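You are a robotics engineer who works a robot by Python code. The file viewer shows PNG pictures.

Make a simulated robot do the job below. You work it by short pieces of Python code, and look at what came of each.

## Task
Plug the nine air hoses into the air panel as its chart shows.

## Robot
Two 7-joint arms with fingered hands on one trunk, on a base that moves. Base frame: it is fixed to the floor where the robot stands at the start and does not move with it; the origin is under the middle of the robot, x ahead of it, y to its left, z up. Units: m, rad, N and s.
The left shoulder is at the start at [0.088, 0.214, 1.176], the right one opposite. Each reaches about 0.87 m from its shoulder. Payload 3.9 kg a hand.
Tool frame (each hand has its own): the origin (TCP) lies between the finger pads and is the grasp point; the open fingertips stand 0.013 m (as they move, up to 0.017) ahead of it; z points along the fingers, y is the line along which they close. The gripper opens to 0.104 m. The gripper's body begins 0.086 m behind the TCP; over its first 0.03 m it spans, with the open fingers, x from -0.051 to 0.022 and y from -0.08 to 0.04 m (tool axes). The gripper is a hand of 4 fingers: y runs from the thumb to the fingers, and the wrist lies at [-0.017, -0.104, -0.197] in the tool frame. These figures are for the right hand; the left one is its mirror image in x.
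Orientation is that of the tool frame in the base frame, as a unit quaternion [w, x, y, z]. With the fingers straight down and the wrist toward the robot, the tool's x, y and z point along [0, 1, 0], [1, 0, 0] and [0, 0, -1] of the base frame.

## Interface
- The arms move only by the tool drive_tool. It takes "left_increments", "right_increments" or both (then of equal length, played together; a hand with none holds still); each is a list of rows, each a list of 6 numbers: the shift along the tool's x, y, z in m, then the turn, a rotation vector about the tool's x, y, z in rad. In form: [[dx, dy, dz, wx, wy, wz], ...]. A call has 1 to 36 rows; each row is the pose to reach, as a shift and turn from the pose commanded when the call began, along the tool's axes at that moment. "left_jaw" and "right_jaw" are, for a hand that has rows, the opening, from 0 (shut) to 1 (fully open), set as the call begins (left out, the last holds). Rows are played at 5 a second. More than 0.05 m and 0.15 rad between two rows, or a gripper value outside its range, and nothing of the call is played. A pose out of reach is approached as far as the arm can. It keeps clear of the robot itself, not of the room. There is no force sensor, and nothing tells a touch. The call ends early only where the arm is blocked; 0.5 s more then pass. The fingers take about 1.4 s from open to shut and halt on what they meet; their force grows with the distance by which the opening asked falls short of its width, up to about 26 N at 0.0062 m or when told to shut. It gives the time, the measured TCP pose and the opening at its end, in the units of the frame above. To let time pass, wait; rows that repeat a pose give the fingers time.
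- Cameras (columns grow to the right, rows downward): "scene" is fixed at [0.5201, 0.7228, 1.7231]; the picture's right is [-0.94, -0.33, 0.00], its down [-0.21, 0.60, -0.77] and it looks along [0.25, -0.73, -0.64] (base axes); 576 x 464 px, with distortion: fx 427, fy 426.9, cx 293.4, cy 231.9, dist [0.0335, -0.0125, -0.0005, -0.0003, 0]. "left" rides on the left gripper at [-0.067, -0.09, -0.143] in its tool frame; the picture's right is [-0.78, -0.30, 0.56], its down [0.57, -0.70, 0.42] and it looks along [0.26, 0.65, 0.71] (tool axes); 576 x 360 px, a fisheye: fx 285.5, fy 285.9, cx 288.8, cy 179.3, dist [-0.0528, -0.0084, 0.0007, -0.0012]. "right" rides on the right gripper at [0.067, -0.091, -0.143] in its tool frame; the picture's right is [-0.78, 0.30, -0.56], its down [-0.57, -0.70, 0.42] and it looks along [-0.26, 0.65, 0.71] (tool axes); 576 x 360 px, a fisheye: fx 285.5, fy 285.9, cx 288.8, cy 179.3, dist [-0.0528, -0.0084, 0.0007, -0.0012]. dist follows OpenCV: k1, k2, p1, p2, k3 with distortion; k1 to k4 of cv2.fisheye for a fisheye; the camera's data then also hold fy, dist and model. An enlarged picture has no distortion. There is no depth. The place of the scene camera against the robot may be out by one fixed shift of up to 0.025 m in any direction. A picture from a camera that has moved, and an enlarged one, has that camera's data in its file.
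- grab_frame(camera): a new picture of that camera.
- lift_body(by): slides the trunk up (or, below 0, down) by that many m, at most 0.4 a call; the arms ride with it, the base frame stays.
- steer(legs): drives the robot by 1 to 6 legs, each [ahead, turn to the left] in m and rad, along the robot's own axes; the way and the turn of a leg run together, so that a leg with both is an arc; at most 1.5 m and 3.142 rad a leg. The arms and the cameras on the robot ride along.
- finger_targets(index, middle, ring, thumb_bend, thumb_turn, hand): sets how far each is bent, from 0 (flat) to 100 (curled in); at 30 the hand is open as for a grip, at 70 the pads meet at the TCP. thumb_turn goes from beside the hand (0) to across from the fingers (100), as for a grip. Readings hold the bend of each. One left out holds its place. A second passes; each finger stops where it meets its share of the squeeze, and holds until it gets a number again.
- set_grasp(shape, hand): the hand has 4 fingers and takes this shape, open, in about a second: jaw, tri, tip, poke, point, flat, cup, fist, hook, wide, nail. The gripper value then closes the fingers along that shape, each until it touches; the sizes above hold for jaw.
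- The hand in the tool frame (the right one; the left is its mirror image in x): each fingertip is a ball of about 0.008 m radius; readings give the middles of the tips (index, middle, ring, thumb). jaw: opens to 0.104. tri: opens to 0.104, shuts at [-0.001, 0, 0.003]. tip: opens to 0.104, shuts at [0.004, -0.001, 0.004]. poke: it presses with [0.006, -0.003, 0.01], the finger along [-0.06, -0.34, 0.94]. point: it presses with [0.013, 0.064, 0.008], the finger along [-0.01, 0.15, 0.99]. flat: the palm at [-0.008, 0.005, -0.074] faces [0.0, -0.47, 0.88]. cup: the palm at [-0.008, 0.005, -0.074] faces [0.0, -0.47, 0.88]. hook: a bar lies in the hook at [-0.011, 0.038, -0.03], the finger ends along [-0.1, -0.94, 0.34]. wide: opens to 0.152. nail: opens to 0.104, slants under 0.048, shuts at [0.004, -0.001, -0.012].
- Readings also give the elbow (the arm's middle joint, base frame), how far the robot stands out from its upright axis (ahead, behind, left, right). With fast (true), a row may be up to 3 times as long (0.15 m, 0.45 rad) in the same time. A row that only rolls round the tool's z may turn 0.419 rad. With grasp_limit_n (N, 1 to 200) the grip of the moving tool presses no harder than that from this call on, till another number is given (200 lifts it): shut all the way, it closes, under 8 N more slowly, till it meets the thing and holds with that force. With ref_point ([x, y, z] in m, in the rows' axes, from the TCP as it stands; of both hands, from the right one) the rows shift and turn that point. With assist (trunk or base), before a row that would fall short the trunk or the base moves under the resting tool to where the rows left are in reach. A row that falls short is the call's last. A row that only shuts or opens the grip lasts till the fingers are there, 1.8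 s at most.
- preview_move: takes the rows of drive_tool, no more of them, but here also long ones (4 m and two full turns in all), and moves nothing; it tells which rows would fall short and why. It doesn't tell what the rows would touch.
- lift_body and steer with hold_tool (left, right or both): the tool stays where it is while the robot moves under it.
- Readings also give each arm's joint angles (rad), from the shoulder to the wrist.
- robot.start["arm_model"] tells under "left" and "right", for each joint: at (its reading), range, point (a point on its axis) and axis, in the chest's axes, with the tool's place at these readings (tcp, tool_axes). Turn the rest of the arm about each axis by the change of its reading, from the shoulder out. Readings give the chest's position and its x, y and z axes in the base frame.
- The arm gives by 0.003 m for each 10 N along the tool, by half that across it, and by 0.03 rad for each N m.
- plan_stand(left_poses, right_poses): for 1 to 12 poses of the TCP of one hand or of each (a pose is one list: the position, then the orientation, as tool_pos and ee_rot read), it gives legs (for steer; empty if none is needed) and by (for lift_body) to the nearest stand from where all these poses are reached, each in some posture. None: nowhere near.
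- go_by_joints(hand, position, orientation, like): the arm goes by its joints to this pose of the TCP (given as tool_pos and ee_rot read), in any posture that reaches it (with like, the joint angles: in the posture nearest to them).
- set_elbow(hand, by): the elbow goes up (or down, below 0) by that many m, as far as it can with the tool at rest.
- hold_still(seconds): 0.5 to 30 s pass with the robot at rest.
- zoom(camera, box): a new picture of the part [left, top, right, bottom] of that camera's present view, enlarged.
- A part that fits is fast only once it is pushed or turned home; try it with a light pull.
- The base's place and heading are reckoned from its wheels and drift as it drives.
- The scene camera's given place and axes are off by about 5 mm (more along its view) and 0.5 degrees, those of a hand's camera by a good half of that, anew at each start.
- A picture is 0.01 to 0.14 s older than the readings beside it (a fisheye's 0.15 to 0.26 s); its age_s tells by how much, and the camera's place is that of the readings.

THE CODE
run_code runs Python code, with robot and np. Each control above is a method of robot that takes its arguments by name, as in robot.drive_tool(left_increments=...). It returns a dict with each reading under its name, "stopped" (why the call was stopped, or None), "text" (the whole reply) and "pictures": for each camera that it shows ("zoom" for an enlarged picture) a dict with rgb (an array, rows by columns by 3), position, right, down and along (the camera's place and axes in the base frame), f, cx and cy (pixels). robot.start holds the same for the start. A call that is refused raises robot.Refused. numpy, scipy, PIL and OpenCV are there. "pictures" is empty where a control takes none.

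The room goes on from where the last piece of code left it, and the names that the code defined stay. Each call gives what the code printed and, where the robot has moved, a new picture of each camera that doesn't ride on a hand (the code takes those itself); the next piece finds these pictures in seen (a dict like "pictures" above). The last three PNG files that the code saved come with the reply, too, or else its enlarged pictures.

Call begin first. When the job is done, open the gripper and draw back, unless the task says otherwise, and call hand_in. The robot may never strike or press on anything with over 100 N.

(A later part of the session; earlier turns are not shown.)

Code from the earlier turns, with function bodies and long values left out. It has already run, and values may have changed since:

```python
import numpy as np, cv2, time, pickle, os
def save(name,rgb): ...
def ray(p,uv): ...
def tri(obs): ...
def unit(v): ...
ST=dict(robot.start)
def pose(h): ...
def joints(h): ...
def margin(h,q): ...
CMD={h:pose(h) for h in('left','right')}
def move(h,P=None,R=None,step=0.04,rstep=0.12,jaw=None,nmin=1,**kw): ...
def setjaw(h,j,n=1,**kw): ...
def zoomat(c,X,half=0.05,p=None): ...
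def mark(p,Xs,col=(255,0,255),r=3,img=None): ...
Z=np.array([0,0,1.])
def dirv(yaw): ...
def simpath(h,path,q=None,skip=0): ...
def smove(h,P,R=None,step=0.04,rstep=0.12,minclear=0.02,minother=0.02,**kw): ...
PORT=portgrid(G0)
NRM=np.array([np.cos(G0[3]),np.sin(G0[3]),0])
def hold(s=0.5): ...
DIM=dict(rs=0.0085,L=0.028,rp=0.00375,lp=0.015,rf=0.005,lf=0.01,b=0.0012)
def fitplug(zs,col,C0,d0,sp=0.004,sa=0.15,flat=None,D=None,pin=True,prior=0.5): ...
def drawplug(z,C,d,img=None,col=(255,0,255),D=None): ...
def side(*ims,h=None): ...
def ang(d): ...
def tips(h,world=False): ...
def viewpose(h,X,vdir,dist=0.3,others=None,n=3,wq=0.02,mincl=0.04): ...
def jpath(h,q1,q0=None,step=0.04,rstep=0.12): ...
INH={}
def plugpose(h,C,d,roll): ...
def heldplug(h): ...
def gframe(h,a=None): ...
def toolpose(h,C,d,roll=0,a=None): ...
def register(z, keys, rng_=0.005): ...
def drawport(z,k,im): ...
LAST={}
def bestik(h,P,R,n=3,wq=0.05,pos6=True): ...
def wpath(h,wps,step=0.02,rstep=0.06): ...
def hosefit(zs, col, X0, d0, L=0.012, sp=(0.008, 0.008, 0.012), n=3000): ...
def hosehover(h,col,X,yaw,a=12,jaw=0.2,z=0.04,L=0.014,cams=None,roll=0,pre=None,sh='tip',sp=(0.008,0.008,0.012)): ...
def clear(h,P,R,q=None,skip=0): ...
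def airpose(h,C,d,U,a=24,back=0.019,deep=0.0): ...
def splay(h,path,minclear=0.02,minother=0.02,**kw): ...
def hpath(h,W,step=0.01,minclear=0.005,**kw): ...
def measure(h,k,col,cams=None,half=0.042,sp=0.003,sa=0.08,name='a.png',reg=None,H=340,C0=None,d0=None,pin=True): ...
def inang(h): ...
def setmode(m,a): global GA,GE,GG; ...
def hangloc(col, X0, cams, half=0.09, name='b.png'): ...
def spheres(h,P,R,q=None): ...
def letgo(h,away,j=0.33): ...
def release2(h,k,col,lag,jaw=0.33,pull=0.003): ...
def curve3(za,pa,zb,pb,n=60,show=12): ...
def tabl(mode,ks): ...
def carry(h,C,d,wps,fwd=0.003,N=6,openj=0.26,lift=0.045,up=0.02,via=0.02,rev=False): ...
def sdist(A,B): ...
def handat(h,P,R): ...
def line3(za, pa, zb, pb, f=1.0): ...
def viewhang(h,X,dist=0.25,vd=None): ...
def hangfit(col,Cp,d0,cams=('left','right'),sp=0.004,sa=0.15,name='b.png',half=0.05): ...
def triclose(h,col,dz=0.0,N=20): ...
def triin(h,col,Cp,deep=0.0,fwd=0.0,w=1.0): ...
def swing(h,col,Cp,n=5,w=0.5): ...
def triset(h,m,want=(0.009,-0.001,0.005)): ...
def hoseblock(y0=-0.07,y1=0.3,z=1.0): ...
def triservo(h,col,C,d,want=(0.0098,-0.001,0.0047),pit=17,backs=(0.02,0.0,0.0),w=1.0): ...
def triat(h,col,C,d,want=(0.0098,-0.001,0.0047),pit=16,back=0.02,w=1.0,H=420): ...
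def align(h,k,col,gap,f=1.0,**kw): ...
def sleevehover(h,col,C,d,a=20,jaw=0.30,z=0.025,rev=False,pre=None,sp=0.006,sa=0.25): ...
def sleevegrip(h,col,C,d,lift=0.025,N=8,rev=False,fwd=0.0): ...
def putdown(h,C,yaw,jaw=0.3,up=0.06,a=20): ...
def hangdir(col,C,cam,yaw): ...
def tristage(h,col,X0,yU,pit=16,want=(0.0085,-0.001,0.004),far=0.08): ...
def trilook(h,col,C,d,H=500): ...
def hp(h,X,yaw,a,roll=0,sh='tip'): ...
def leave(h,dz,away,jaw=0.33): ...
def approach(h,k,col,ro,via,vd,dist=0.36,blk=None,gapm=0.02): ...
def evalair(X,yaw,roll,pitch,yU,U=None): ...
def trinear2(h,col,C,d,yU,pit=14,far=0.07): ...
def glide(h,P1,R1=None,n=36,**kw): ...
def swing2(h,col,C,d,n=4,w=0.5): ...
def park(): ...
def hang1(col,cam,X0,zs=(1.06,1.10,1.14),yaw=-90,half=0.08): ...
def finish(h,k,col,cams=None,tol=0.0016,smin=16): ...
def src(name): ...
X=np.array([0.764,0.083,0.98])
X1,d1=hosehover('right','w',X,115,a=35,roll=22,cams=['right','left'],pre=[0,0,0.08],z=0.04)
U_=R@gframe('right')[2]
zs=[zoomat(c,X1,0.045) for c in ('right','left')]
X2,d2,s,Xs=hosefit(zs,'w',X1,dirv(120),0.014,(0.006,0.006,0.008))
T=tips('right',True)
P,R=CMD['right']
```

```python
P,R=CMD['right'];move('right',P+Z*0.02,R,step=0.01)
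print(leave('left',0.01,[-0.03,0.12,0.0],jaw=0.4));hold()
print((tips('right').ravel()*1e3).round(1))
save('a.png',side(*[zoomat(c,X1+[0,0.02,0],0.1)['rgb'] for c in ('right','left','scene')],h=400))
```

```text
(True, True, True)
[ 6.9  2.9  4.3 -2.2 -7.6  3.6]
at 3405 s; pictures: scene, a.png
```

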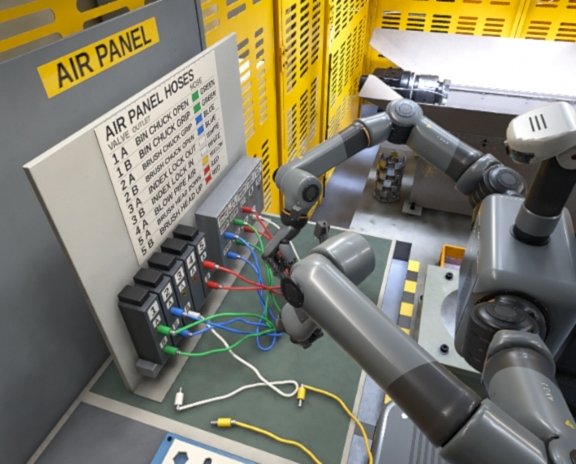

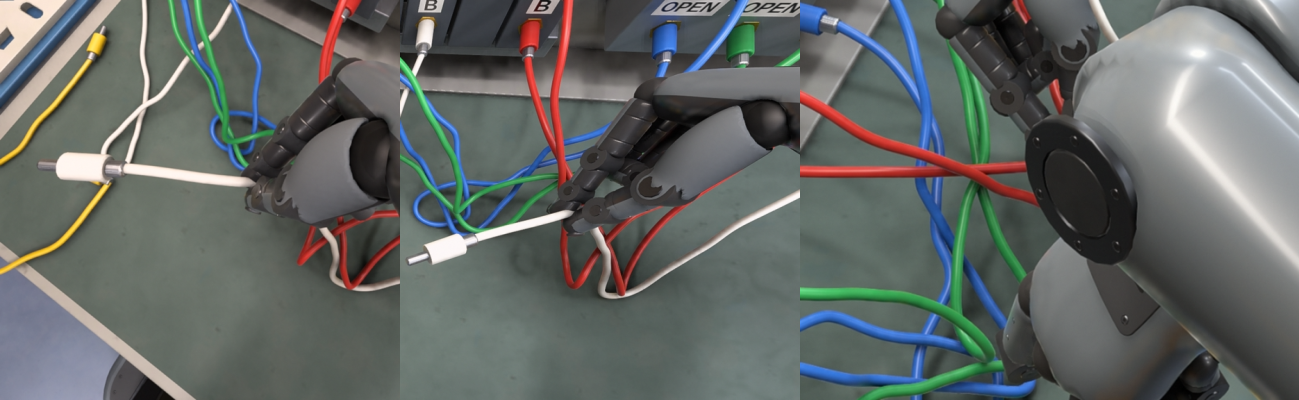

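```python
print(src('blob'));print(src('fitplug'));print(src('hp') );print(src('tristage'));print(src('viewhang'))
zr=zoomat('right',X1+[0,0.02,0],0.1);zl=zoomat('left',X1+[0,0.02,0],0.1)
k=576/400
C,e=tri([(zr,np.array([82,167])*k),(zl,np.array([445-400,248])*k)]);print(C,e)
T_,e=tri([(zr,np.array([40,165])*k),(zl,np.array([409-400,262])*k)]);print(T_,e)
d=unit(T_-C);print(ang(d))
zs=[zoomat(c,C,0.04) for c in ('right','left')]
C,d,s=fitplug(zs,'w',C,d,0.004,0.15);print(C,ang(d),s)
save('a.png',side(*[drawplug(z,C,d) for z in zs],h=360))
```

```text
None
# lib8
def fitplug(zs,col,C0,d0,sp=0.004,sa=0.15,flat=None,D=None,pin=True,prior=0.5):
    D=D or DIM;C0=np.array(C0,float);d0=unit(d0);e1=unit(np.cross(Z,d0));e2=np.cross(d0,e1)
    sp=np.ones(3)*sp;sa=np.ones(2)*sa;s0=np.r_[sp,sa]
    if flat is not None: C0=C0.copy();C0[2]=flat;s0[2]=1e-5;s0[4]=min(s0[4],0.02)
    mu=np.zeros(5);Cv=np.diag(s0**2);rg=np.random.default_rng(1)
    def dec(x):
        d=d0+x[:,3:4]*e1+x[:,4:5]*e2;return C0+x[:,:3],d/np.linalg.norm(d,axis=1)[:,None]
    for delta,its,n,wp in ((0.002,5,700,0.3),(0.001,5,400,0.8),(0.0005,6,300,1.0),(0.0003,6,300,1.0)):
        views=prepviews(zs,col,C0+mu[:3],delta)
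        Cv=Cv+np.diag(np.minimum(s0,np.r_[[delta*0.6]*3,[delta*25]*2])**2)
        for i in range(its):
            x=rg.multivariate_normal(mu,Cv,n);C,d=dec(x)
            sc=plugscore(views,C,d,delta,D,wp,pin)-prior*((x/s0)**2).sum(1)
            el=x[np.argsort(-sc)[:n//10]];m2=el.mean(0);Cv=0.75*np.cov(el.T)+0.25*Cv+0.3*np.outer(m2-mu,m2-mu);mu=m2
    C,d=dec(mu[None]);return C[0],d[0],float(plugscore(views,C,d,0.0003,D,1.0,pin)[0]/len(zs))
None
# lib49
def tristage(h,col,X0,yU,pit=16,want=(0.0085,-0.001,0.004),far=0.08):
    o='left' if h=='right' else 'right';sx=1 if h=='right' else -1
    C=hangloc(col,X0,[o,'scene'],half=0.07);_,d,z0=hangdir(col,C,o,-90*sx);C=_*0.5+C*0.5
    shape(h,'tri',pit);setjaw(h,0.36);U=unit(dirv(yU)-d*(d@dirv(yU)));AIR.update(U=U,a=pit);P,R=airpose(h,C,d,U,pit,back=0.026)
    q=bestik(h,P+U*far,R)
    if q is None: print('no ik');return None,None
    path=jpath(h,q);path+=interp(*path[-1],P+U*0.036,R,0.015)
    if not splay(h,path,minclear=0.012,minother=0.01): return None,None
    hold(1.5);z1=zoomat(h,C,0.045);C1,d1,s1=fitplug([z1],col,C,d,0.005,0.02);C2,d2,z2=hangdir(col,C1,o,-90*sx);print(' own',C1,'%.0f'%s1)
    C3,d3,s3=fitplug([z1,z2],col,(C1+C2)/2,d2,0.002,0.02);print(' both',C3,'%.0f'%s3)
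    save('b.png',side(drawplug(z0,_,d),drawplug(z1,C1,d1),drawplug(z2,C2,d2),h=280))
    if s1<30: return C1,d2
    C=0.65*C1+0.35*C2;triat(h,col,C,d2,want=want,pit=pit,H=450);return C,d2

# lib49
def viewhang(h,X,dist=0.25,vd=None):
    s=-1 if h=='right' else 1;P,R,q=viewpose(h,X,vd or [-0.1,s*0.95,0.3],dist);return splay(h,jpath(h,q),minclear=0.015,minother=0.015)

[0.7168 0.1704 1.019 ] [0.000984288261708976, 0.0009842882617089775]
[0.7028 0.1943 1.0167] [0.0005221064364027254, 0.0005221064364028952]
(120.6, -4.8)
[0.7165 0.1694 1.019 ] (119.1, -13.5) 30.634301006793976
at 3405 s; pictures: a.png
```

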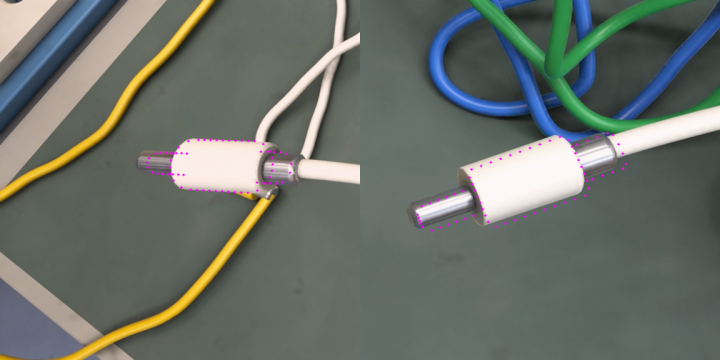

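```python
P,R=CMD['left'];smove('left',P+np.array([-0.02,0.06,0.05]),R)
print(hpath('right',[((0.755,0.06,1.09),110,24,12),((0.745,0.03,1.17),95,28,-20)]));hold(1.0)
print((tips('right').ravel()*1e3).round(1))
X0=np.array([0.745,0.08,1.11])
save('a.png',side(*[zoomat(c,X0,0.12)['rgb'] for c in ('right','left','scene')],h=400))
```

```text
moved True
True
[ 6.9  2.9  4.3 -2.2 -7.6  3.6]
at 3412 s; pictures: scene, a.png
```

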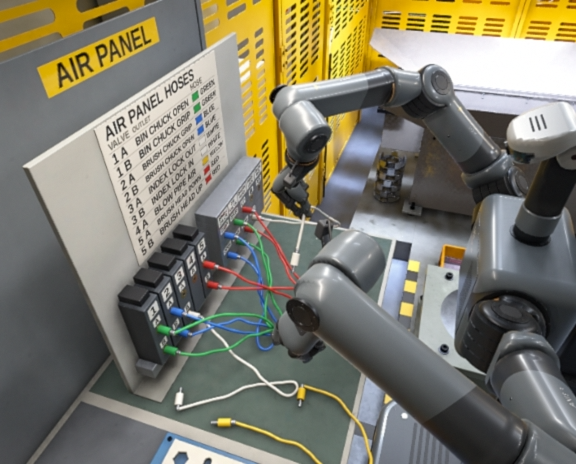

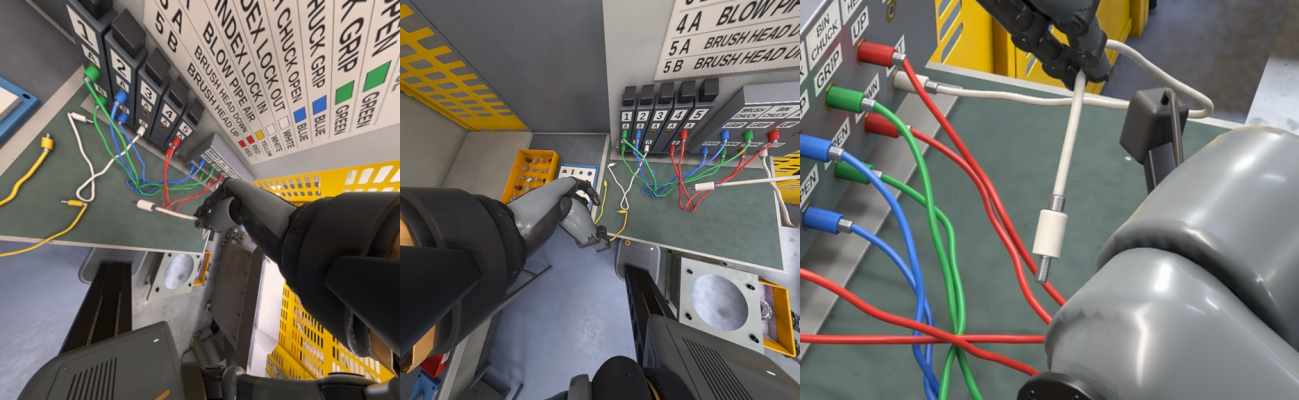

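```python
zs=[zoomat(c,X0,0.12) for c in ('right','left','scene')]
print([z['rgb'].shape for z in zs])
def sc_(z,p): return np.array(p)*z['rgb'].shape[0]/400
C,e=tri([(zs[0],sc_(zs[0],[145,205])),(zs[1],sc_(zs[1],[305,187])),(zs[2],sc_(zs[2],[251,233]))]);print(C,e)
zs=[zoomat(c,C,0.045) for c in ('right','left','scene')]
best=None
for p_ in (-20,-45,-70):
    f=fitplug(zs,'w',C,dirv(95)*np.cos(np.radians(p_))+Z*np.sin(np.radians(p_)),0.005,0.2)
    if best is None or f[2]>best[2]: best=f
C,d,s=best;print(C,ang(d),s)
save('a.png',side(*[drawplug(z,C,d) for z in zs],h=360))
```

```text
[(576, 576, 3), (576, 576, 3), (461, 576, 3)]
[0.7366 0.1126 1.1149] [0.0029049482327935597, 0.0004045507825395763, 0.0025293800121626597]
[0.7395 0.1125 1.1142] (94.5, -42.2) 26.8046049674352
at 3412 s; pictures: a.png
```

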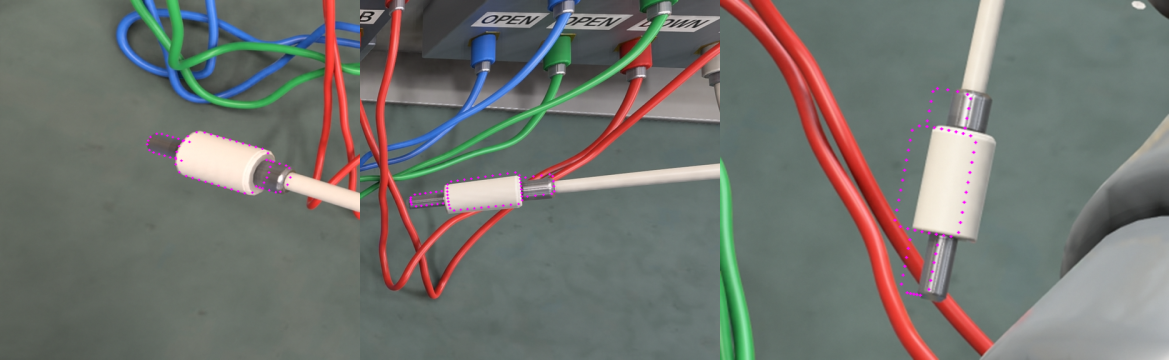

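```python
print(src('airpose'));print(src('bestik'));print(src('plugpose'))
Rh=spheres('right',*CMD['right'],joints('right'))
setmode('tri',13)
for yU in (60,90,115,135,160,180,200):
    U=unit(dirv(yU)-d*(d@dirv(yU)));P,R=airpose('left',C,d,U,13,back=0.0)
    q=bestik('left',P,R)
    if q is None: print(yU,'no ik');continue
    S=spheres('left',P,R,q);print(yU,U.round(2),'marg %.2f'%margin('left',q),'clear %.3f'%clear('left',P,R,q)[0],'other %.3f'%sdist(S,Rh),q.round(2))
print(joints('left').round(2))
```

```text
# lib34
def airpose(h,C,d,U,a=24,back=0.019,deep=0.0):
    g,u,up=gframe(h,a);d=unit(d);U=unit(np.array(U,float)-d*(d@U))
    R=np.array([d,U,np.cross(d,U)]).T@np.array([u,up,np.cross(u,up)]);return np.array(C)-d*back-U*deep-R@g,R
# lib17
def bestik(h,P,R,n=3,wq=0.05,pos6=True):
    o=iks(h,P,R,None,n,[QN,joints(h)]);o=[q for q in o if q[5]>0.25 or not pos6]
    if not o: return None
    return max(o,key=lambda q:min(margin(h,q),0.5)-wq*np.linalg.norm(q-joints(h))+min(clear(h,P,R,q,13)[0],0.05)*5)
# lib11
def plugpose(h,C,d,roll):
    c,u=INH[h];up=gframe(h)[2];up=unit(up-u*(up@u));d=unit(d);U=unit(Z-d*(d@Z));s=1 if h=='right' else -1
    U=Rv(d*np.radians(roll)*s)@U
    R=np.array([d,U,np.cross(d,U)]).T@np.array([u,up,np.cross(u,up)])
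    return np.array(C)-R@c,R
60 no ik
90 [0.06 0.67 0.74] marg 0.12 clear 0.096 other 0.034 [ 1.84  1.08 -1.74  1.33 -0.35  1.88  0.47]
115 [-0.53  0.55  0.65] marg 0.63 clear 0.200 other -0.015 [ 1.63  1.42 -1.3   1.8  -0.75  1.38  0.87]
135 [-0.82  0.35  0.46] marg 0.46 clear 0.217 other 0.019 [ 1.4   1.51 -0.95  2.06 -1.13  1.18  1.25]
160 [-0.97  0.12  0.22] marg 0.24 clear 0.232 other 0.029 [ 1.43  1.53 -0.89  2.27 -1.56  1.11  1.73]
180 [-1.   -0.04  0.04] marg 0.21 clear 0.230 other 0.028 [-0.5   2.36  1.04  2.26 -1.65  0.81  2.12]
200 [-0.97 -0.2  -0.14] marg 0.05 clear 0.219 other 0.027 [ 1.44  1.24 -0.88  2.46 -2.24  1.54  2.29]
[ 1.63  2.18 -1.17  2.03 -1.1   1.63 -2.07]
at 3412 s; pictures: none, as the robot has not moved
```

```python
C2,d2=trinear2('left','w',C,d,140,pit=13)
```

```text
both [0.7398 0.1124 1.1138] [-0.05  0.7  -0.71] 30
  one [0.7398 0.1095 1.1169] [-0.12  0.77 -0.63] 33
  one [0.7398 0.1123 1.1138] [-0.05  0.74 -0.67] 42
at 3423 s; pictures: scene, b.png
```

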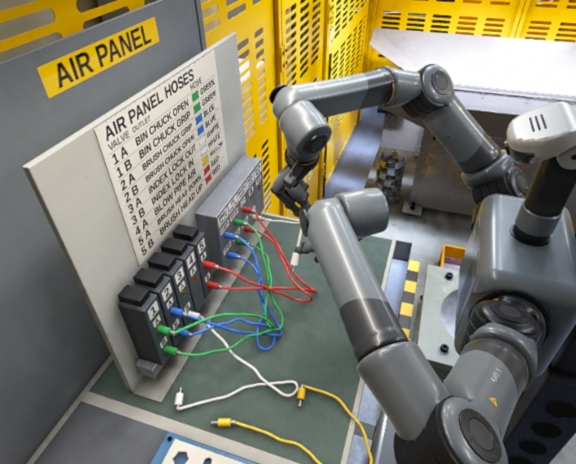

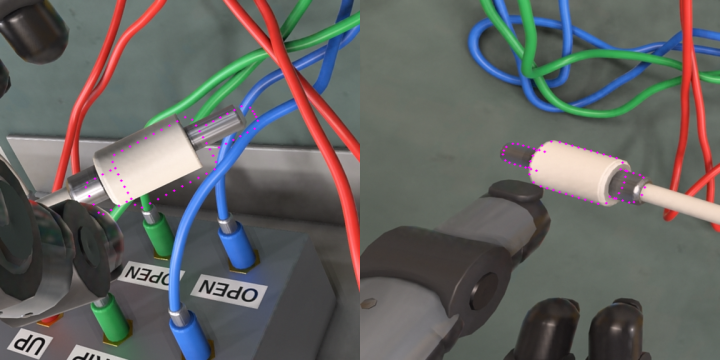

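```python
Cq=np.array([0.7398,0.1098,1.1165]);dq=unit([-0.07,0.735,-0.675])
triat('left','w',Cq,dq,want=(0.006,-0.001,0.005),pit=13)
setjaw('left',0.24);hold();trilook('left','w',Cq,dq,576)
```

```text
in hand [-4.6 -2.7  4. ] [-0.98  0.01  0.21] 29
  in hand [-8.7 -5.7  6.4] [-0.97 -0.08  0.24] 11
  in hand [-4.6 -2.6  4.3] [-0.98  0.01  0.21] 26 ray [0.31 0.48 0.82]
  in hand [-6.  -5.   4.8] [-0.98 -0.    0.19] 12 ray [-0.45  0.7   0.56]
at 3428 s; pictures: scene, a.png
```

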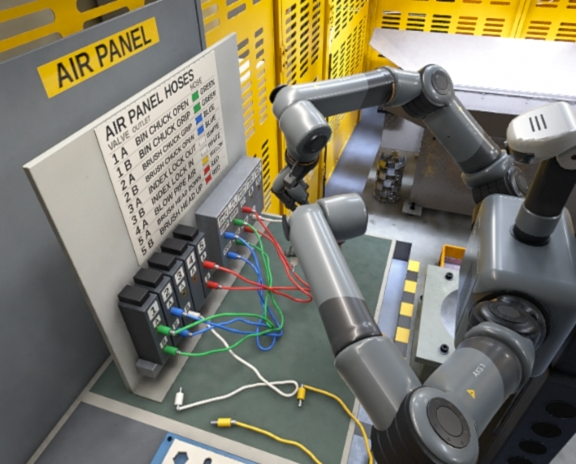

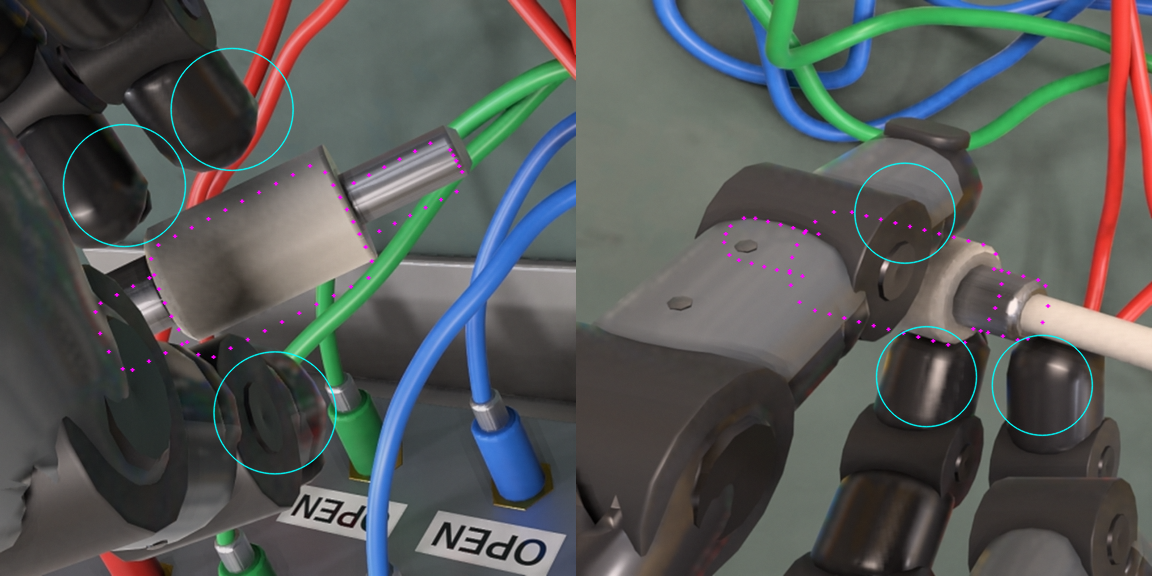

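```python
zs=[zoomat(c_,Cq,0.035) for c_ in ('left','right')]
print([z['rgb'].shape for z in zs],DIM)
Pm,Rm=pose('left')
for hp_ in ([399,297],[391,303]):
    Xr,e=tri([(zs[0],np.array([168,284.])),(zs[1],np.array(hp_,float))]);print((Rm.T@(Xr-Pm)*1e3).round(1),e)
r=ray(zs[0],np.array([260,243.]));o=zs[0]['position']
for zt in (0.002,0.004,0.006):
    o_=Rm.T@(o-Pm);r_=Rm.T@r;print(((o_+r_*(zt-o_[2])/r_[2])*1e3).round(1))
print((np.array(ST['left_fingertips'])*1e3).round(1))
save('a.png',side(zoomat('scene',Cq,0.05)['rgb'],h=400))
```

```text
[(576, 576, 3), (576, 576, 3)] {'rs': 0.008, 'L': 0.025, 'rp': 0.00345, 'lp': 0.0157, 'rf': 0.00475, 'lf': 0.01, 'b': 0.0012}
[ 6.6 -1.7  2.1] [0.0023481376123623515, 0.002348137612362364]
[ 6.  -2.3  0.6] [0.002082050480547251, 0.0020820504805473088]
[-6.2 -1.7  2. ]
[-5.5 -0.4  4. ]
[-4.7  0.8  6. ]
[[ -9.1  20.2   4. ]
 [ 10.5  20.    4. ]
 [ 30.8  -7.  -53.4]
 [  0.8 -21.9   3.2]]
at 3428 s; pictures: a.png
```

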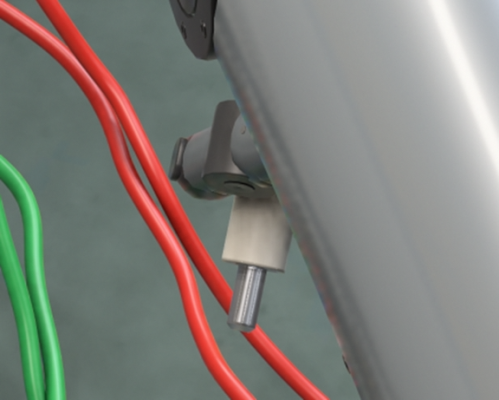

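```python
P,R=CMD['left'];move('left',P+R@np.array([0,0,-0.0008]),R);hold()
s=triclose('left','w',0,N=20)
```

```text
w 0.0075 [[-7.9, 14.1, 3.9], [10.9, 11.1, 3.6], [0.9, -11.6, 2.9]]
inhand [-6.4 -1.5  2.3] [-0.96  0.    0.26] score 26 tips [ -7.9  14.1   3.9   0.9 -11.6   2.9]
at 3432 s; pictures: scene, g.png
```

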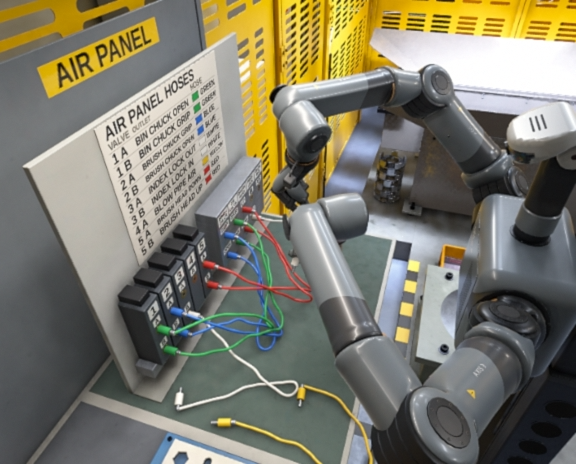

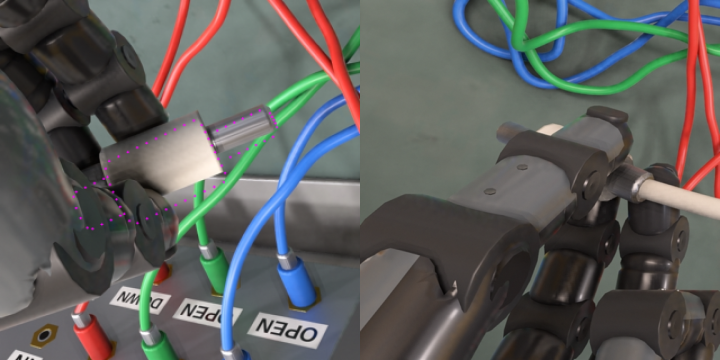

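```python
INH['left']=(np.array([-0.006,0.0005,0.004]),unit([-0.94,-0.05,0.33]))
setmode('tip',12);print(letgo('right',[0.0,-0.14,0.03]));hold()
print((np.array(ST['left_fingertips'])[[0,1,3]]*1e3).round(1).tolist())
save('a.png',side(*[zoomat(c,heldplug('left')[0],0.05)['rgb'] for c in ('left','scene')],h=400))
print({k:PORT[k].round(3) for k in PORT})
setmode('tri',15)
for ro in (-25,-20,-15,-10,0,15,30,45,60,75):
    P,R=plugpose('left',PORT['3A']-NRM*0.0125,NRM,ro);H_=handat('left',P,R)
    if H_ is None: print(ro,'none');continue
    S=H_[0]
    def near(k): 
        pts=np.array([np.r_[PORT[k]-NRM*t,0.008 if t<0.026 else 0.004] for t in np.arange(0.004,0.08,0.005)]);return sdist(S,pts)
    T=P+np.array(ST['left_fingertips'])@R.T
    print(ro,'marg %.2f clear %.3f'%(H_[1],H_[2]),'2A %.3f 5A %.3f 3B %.3f'%(near('2A'),near('5A'),near('3B')),((T[[0,1,3]]-PORT['3A'])*1e3).round(0).tolist())
```

```text
True
[[-7.9, 14.1, 3.9], [10.9, 11.1, 3.6], [2.0, -11.5, 2.4]]
{'1A': array([0.964, 0.304, 1.019]), '1B': array([0.964, 0.304, 0.949]), 'c1t': array([ 0.971, -0.013,  1.019]), 'c1b': array([ 0.971, -0.013,  0.949]), '2A': array([0.965, 0.254, 1.019]), '2B': array([0.965, 0.254, 0.949]), 'c2t': array([ 0.972, -0.071,  1.019]), 'c2b': array([ 0.972, -0.071,  0.949]), '3A': array([0.966, 0.203, 1.019]), '3B': array([0.966, 0.203, 0.949]), 'c3t': array([ 0.974, -0.129,  1.019]), 'c3b': array([ 0.974, -0.129,  0.949]), '4A': array([0.968, 0.153, 1.019]), 'c4t': array([ 0.975, -0.187,  1.019]), 'c4b': array([ 0.975, -0.187,  0.949]), '5A': array([0.969, 0.103, 1.019]), '5B': array([0.969, 0.103, 0.949]), 'c5t': array([ 0.976, -0.245,  1.019])}
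-25 marg 0.23 clear 0.003 2A 0.024 5A 0.021 3B 0.047 [[-12.0, 12.0, 6.0], [-29.0, 10.0, -1.0], [-20.0, -11.0, -6.0]]
-20 marg 0.26 clear 0.003 2A 0.023 5A 0.027 3B 0.048 [[-12.0, 12.0, 5.0], [-29.0, 10.0, -2.0], [-20.0, -12.0, -5.0]]
-15 marg 0.29 clear 0.003 2A 0.023 5A 0.033 3B 0.050 [[-12.0, 13.0, 4.0], [-29.0, 10.0, -3.0], [-20.0, -12.0, -4.0]]
-10 marg 0.32 clear 0.003 2A 0.022 5A 0.040 3B 0.051 [[-12.0, 13.0, 3.0], [-29.0, 10.0, -3.0], [-20.0, -12.0, -3.0]]
0 marg 0.38 clear 0.003 2A 0.015 5A 0.052 3B 0.054 [[-12.0, 13.0, 1.0], [-29.0, 9.0, -5.0], [-20.0, -13.0, -1.0]]
15 marg 0.47 clear 0.003 2A 0.005 5A 0.061 3B 0.053 [[-12.0, 13.0, -3.0], [-29.0, 7.0, -8.0], [-20.0, -13.0, 2.0]]
30 marg 0.56 clear 0.003 2A -0.006 5A 0.069 3B 0.049 [[-12.0, 12.0, -6.0], [-29.0, 5.0, -9.0], [-20.0, -12.0, 5.0]]
45 marg 0.66 clear 0.003 2A -0.016 5A 0.072 3B 0.046 [[-12.0, 10.0, -9.0], [-29.0, 3.0, -11.0], [-20.0, -10.0, 8.0]]
60 marg 0.76 clear 0.003 2A -0.005 5A 0.076 3B 0.044 [[-12.0, 7.0, -12.0], [-29.0, -0.0, -11.0], [-20.0, -8.0, 10.0]]
75 marg 0.85 clear 0.003 2A 0.007 5A 0.080 3B 0.041 [[-12.0, 4.0, -13.0], [-29.0, -3.0, -11.0], [-20.0, -5.0, 12.0]]
at 3442 s; pictures: scene, a.png
```

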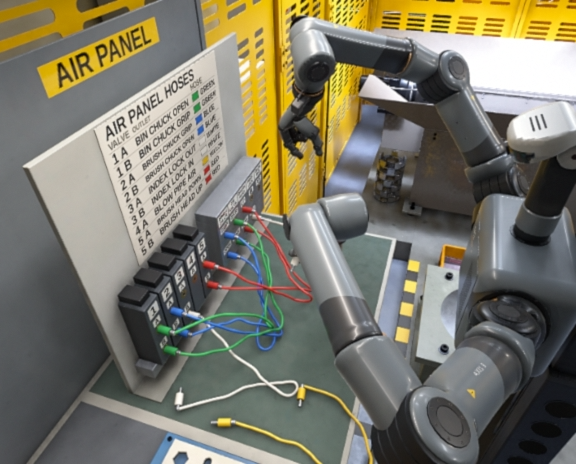

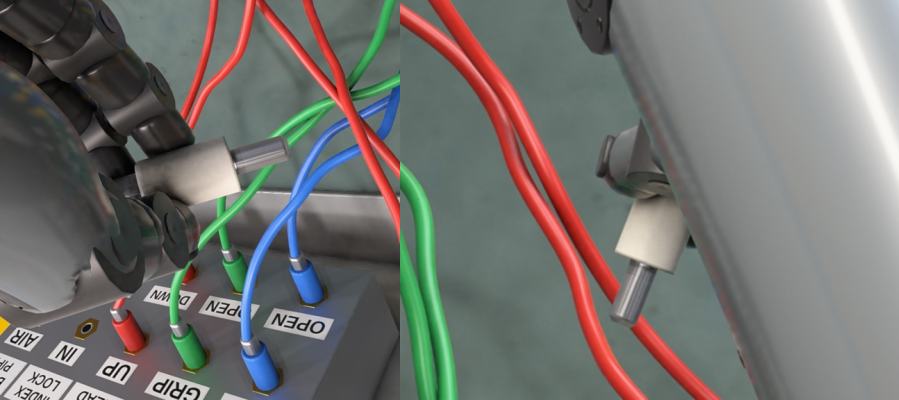

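```python
print(src('viewpose'));print(src('measure'));print(src('correct2'));print(src('enter'));print(src('seat'));print(src('pushin'));print(src('push'))
setmode('tri',15)
W=[plugpose('left',np.array([0.75,0.11,1.13]),unit([0.6,0.6,-0.3]),25),plugpose('left',np.array([0.80,0.14,1.12]),NRM,5),plugpose('left',np.array([0.86,0.185,1.08]),NRM,-8)]
path=wpath('left',W,0.01,0.06);print(simpath('left',path))
```

```text
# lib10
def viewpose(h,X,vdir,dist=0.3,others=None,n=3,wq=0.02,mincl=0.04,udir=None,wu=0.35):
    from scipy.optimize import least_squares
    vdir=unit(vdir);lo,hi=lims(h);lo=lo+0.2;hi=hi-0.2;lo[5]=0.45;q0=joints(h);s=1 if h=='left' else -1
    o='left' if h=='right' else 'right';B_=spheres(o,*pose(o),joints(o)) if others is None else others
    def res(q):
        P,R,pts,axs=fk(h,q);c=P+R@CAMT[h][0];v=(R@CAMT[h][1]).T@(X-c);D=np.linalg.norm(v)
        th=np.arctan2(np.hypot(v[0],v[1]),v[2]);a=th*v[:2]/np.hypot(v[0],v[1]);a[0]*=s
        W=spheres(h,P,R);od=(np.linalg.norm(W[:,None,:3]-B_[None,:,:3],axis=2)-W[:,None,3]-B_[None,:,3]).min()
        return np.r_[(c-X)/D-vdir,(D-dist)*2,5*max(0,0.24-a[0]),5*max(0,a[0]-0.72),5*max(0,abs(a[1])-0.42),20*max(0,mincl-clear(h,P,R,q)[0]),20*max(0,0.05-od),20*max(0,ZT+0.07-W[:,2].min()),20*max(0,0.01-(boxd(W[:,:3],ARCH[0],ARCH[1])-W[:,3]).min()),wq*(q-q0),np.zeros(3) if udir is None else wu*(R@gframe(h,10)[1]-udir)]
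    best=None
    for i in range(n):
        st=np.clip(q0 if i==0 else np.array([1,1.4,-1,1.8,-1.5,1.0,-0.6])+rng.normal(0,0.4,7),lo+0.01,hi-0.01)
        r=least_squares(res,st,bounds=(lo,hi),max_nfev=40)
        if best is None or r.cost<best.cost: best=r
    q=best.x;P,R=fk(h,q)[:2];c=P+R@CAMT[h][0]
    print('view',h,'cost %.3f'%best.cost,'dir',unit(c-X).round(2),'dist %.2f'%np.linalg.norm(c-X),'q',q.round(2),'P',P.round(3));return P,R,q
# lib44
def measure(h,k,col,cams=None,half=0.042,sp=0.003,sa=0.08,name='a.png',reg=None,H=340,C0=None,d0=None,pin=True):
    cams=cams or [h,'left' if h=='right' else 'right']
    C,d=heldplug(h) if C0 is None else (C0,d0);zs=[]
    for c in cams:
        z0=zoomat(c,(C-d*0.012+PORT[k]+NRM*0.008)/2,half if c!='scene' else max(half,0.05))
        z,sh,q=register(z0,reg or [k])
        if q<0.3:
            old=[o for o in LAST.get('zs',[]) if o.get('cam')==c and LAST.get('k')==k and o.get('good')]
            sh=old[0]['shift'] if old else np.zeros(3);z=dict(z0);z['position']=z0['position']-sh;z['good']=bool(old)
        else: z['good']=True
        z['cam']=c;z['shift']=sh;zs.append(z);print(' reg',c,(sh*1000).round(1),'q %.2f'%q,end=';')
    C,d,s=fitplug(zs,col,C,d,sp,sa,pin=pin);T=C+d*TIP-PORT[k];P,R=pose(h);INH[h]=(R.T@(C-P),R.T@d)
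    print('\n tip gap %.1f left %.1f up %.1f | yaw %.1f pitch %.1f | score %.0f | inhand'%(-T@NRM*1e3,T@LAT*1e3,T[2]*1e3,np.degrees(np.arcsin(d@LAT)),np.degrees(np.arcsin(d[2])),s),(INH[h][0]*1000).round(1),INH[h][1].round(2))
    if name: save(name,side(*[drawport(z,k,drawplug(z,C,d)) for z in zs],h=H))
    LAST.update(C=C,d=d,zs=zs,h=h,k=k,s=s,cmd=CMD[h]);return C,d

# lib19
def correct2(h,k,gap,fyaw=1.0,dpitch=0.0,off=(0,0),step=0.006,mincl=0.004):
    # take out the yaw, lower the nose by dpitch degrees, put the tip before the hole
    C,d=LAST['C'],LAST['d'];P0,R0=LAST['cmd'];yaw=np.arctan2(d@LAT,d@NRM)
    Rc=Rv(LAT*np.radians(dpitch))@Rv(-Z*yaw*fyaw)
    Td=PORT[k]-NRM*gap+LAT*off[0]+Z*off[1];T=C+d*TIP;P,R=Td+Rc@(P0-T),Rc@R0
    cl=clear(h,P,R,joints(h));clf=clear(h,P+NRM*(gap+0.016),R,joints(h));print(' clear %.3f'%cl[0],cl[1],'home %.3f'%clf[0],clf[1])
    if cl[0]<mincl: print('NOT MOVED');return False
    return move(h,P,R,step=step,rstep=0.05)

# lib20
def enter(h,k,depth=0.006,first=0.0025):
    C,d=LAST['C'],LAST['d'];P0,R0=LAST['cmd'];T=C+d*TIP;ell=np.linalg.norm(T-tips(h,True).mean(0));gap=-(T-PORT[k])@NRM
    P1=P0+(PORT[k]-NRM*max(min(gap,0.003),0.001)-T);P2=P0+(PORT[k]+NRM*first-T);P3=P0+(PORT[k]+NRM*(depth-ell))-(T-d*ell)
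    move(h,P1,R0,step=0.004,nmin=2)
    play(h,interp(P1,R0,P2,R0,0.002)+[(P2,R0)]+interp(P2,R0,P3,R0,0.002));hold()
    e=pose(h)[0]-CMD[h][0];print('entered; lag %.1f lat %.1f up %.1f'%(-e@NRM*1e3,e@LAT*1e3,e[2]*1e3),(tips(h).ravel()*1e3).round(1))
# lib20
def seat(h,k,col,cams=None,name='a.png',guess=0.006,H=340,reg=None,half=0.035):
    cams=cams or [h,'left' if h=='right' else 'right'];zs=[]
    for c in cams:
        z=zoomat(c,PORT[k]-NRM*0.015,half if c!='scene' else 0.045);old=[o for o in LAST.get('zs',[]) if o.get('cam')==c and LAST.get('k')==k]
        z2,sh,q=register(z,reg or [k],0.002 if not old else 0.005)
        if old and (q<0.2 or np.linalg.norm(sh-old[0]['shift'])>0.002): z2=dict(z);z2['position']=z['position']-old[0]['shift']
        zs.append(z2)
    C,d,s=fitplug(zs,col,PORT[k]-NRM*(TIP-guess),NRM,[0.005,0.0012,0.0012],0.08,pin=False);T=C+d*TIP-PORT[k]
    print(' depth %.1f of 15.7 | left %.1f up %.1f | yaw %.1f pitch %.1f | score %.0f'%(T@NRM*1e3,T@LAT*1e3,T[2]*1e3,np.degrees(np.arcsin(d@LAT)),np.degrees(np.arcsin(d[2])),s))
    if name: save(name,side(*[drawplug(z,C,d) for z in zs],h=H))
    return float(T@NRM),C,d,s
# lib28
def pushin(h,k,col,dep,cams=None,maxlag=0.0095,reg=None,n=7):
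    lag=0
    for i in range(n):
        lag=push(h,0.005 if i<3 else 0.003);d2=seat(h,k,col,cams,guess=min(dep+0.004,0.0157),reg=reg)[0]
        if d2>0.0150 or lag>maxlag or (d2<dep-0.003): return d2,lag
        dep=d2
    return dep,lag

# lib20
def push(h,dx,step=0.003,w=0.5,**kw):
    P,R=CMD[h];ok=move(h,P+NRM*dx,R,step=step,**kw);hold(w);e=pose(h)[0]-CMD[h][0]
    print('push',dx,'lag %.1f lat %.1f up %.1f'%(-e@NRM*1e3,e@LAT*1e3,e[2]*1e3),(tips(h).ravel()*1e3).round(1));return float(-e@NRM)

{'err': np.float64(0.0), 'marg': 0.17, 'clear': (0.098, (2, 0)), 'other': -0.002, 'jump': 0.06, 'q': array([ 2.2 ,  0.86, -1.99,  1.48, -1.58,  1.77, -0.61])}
at 3442 s; pictures: none, as the robot has not moved
```

```python
P,R=CMD['right'];print(P)
print(smove('right',P+np.array([-0.04,-0.16,0.0]),R))
setmode('tri',15)
path=wpath('left',W,0.01,0.06);print(simpath('left',path))
print(splay('left',path,minclear=0.008,minother=0.015));hold()
print((np.array(ST['left_fingertips'])[[0,1,3]]*1e3).round(1).tolist())
save('a.png',side(zoomat('left',heldplug('left')[0],0.05)['rgb'],zoomat('scene',np.array([0.85,0.05,1.0]),0.25)['rgb'],h=480))
```

```text
[ 0.7727 -0.0931  1.2532]
True
{'err': np.float64(0.0), 'marg': 0.16, 'clear': (0.098, (2, 0)), 'other': 0.123, 'jump': 0.06, 'q': array([ 2.2 ,  0.85, -2.  ,  1.48, -1.57,  1.77, -0.61])}
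True
[[-7.9, 14.1, 3.9], [11.2, 9.6, 4.2], [0.7, -10.7, 1.6]]
at 3455 s; pictures: scene, a.png
```

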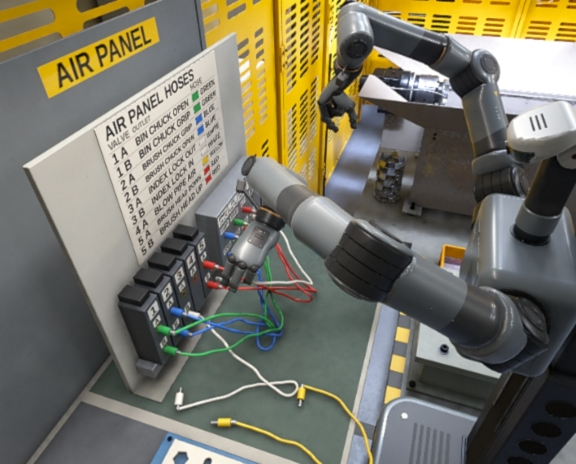

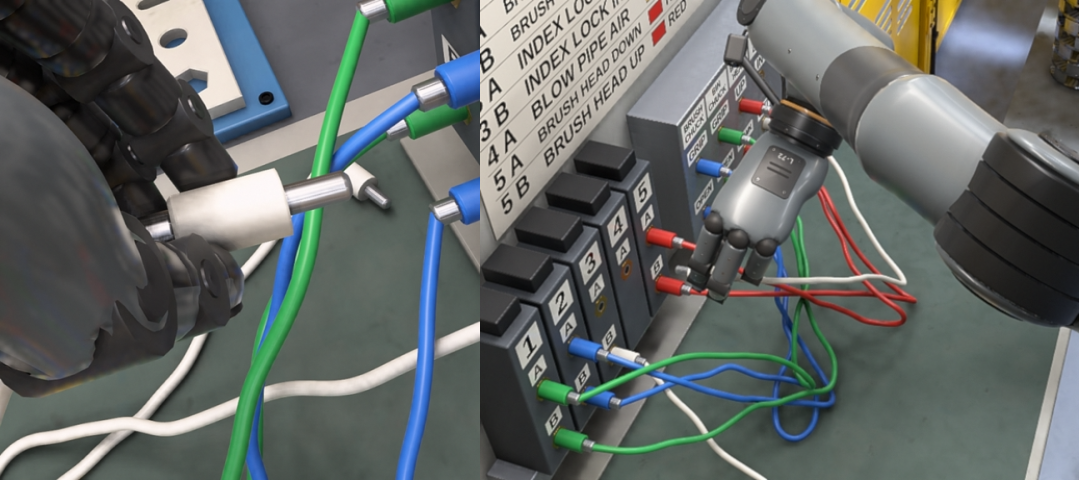

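```python
Ch,dh=heldplug('left')
oth=np.vstack([spheres('left',*CMD['left'],joints('left')),hoseblock(-0.25,0.3,1.04)])
Po,Ro,qo=viewpose('right',Ch,[-0.35,-0.9,0.2],0.33,others=oth,n=4)
print(splay('right',jpath('right',qo),minclear=0.015,minother=0.012));hold()
zs=[zoomat(c,Ch,0.04) for c in ('left','right','scene')]
C_,d_,s=fitplug(zs[:2],'w',Ch,dh,0.004,0.15);Pm,Rm=pose('left');print((Rm.T@(C_-Pm)*1e3).round(1),(Rm.T@d_).round(2),ang(d_),s)
save('a.png',side(*[drawplug(z,C_,d_) for z in zs],h=430))
```

```text
view right cost 0.002 dir [-0.35 -0.91  0.2 ] dist 0.33 q [ 1.56  1.4  -1.47  2.14 -0.48  0.81 -0.29] P [0.676 0.044 1.103]
True
[-6.7  1.2  3.5] [-0.89 -0.09  0.44] (-0.1, -7.3) 24.290334939956665
at 3464 s; pictures: scene, a.png
```

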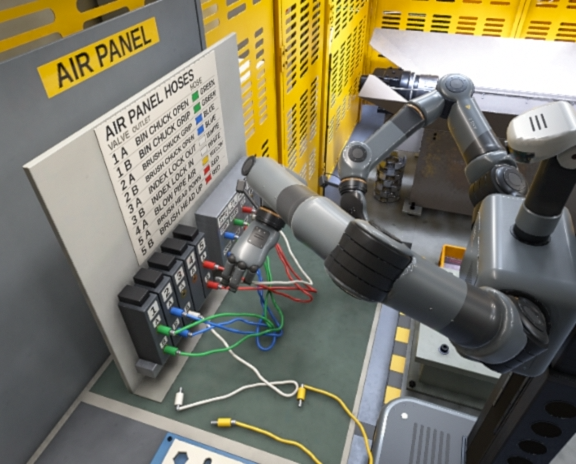

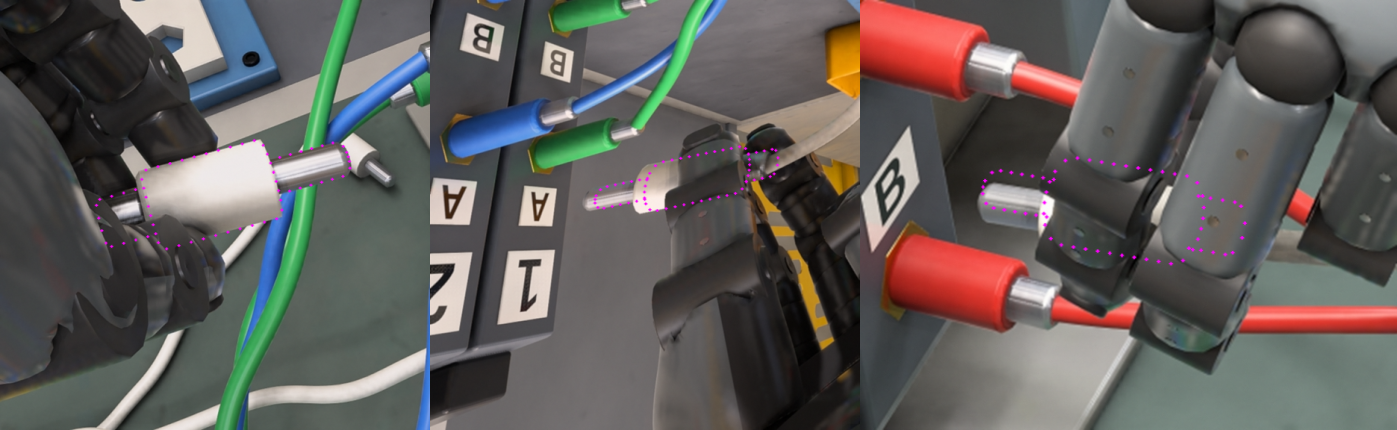

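```python
INH['left']=(np.array([-0.0067,0.0012,0.0035]),unit([-0.905,-0.08,0.42]))
P,R=CMD['right'];smove('right',P+np.array([-0.01,-0.06,0.03]),R)
print(approach('left','3A','w',-6,via=[],vd=[-0.36,-0.85,0.38],dist=0.35,blk=hoseblock(-0.25,0.3,1.05)))
```

```text
[ -7.9  14.1   3.9  11.2   9.6   4.2   0.7 -10.7   1.6]
view right cost 0.001 dir [-0.37 -0.85  0.38] dist 0.36 q [ 1.91  1.2  -1.88  1.86 -0.41  0.81 -0.52] P [0.763 0.046 1.075]
 reg left [-0.4 -0.3 -0.4] q 0.31; reg right [1.6 0.5 2.7] q 0.55;
 tip gap 20.2 left -1.9 up -2.9 | yaw -1.8 pitch -2.5 | score 31 | inhand [-6.5  1.7  6.3] [-0.88 -0.11  0.46]
True
at 3469 s; pictures: scene, a.png
```

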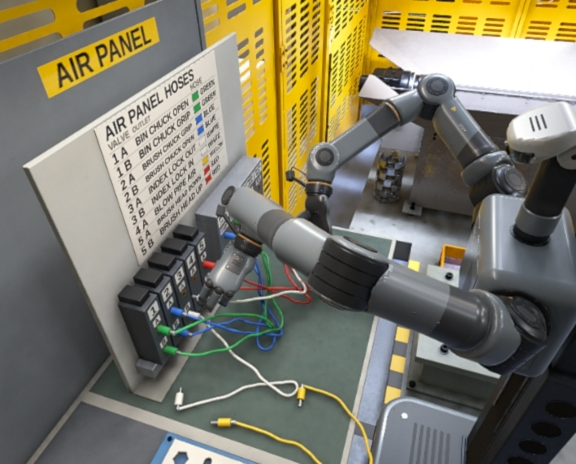

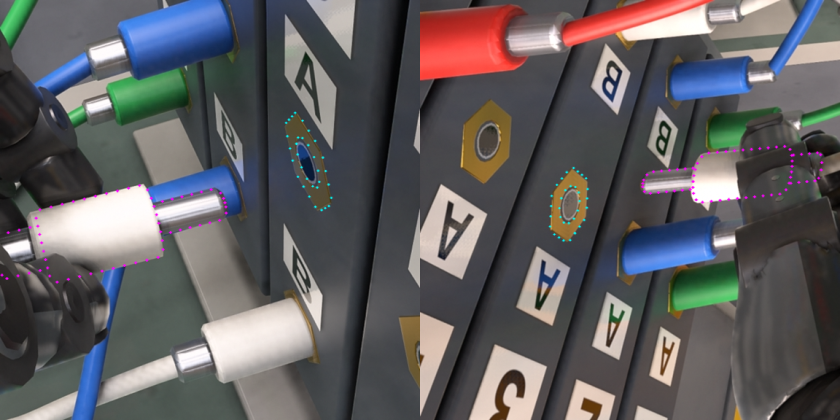

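```python
align('left','3A','w',0.008,f=0.9)
```

```text
clear 0.028 (2, 0) home 0.004 (2, 0)
 reg left [-0.4 -0.3 -0.4] q 0.25; reg right [1.6 0.4 2.5] q 0.56;
 tip gap 8.1 left 1.4 up -2.2 | yaw 2.0 pitch -3.9 | score 24 | inhand [-5.3  3.1  4.8] [-0.86 -0.07  0.51]
at 3471 s; pictures: scene, a.png
```

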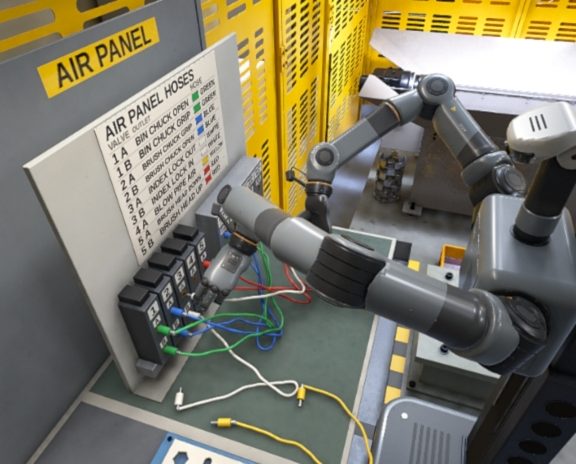

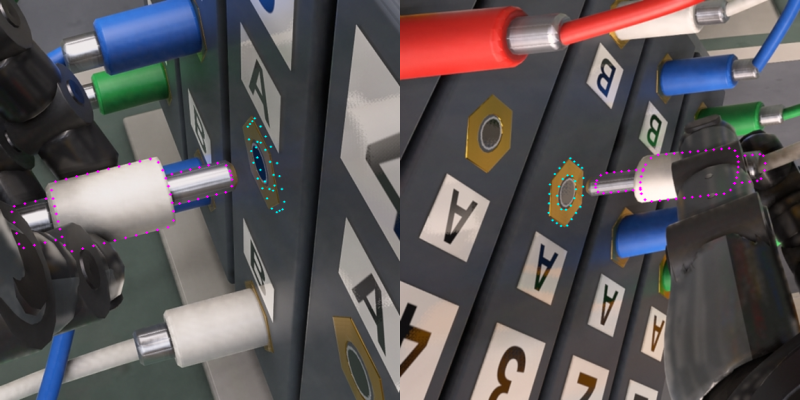

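```python
print(src('register'))
z0=zoomat('left',PORT['3A']-NRM*0.012,0.036)
for reg in (['3A'],['3A','4A']):
    z,sh,q=register(z0,reg);print(reg,(sh*1e3).round(1),q)
z,sh,q=register(z0,['3A'])
zr=zoomat('right',PORT['3A']-NRM*0.012,0.03);zr,shr,qr=register(zr,['3A']);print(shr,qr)
save('a.png',side(drawport(z,'3A',z['rgb'].copy()),drawport(zr,'3A',zr['rgb'].copy()),h=576))
```

```text
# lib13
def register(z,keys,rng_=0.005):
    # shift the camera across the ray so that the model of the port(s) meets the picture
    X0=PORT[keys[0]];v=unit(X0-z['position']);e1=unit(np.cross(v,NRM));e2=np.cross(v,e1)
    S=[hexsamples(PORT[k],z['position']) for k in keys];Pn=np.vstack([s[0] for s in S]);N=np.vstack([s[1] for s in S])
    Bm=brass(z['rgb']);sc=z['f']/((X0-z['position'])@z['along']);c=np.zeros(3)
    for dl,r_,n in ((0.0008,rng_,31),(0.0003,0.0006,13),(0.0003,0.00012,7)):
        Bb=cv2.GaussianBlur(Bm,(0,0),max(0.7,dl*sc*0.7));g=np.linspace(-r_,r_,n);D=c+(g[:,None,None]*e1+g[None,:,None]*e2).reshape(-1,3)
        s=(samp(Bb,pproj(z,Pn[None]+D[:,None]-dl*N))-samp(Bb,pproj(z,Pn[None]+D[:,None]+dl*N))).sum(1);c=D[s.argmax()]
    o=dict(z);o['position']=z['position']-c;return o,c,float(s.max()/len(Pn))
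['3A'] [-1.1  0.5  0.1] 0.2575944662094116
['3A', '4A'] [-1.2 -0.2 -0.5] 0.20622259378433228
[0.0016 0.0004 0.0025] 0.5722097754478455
at 3471 s; pictures: a.png
```

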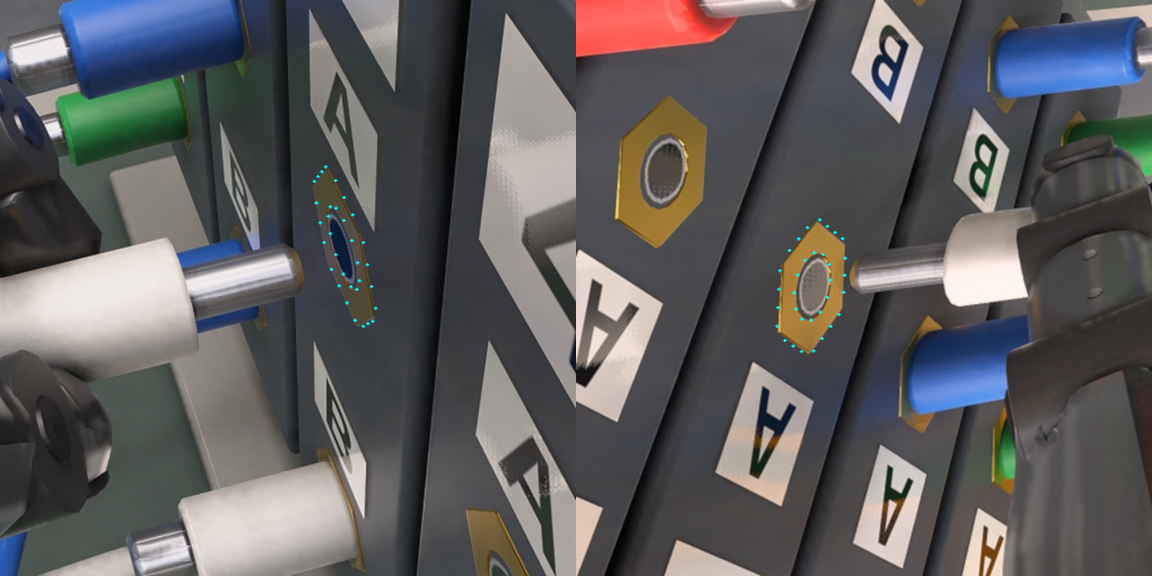

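```python
for o in LAST['zs']:
    if o['cam']=='left': o['shift']=sh;o['good']=True
measure('left','3A','w',sp=0.0025,sa=0.06,H=400)
align('left','3A','w',0.005,f=0.6)
```

```text
reg left [-1.1  0.5  0.1] q 0.24; reg right [1.6 0.4 2.5] q 0.55;
 tip gap 7.3 left -0.4 up -1.3 | yaw 1.9 pitch -3.7 | score 27 | inhand [-6.2  1.3  4.2] [-0.86 -0.07  0.51]
 clear 0.026 (2, 0) home 0.005 (2, 0)
 reg left [-1.1  0.5  0.1] q 0.30; reg right [1.4 0.6 2.8] q 0.53;
 tip gap 5.5 left -1.2 up 0.7 | yaw 2.2 pitch -1.8 | score 28 | inhand [-8.  -0.4  3.6] [-0.86 -0.05  0.52]
at 3472 s; pictures: scene, a.png
```

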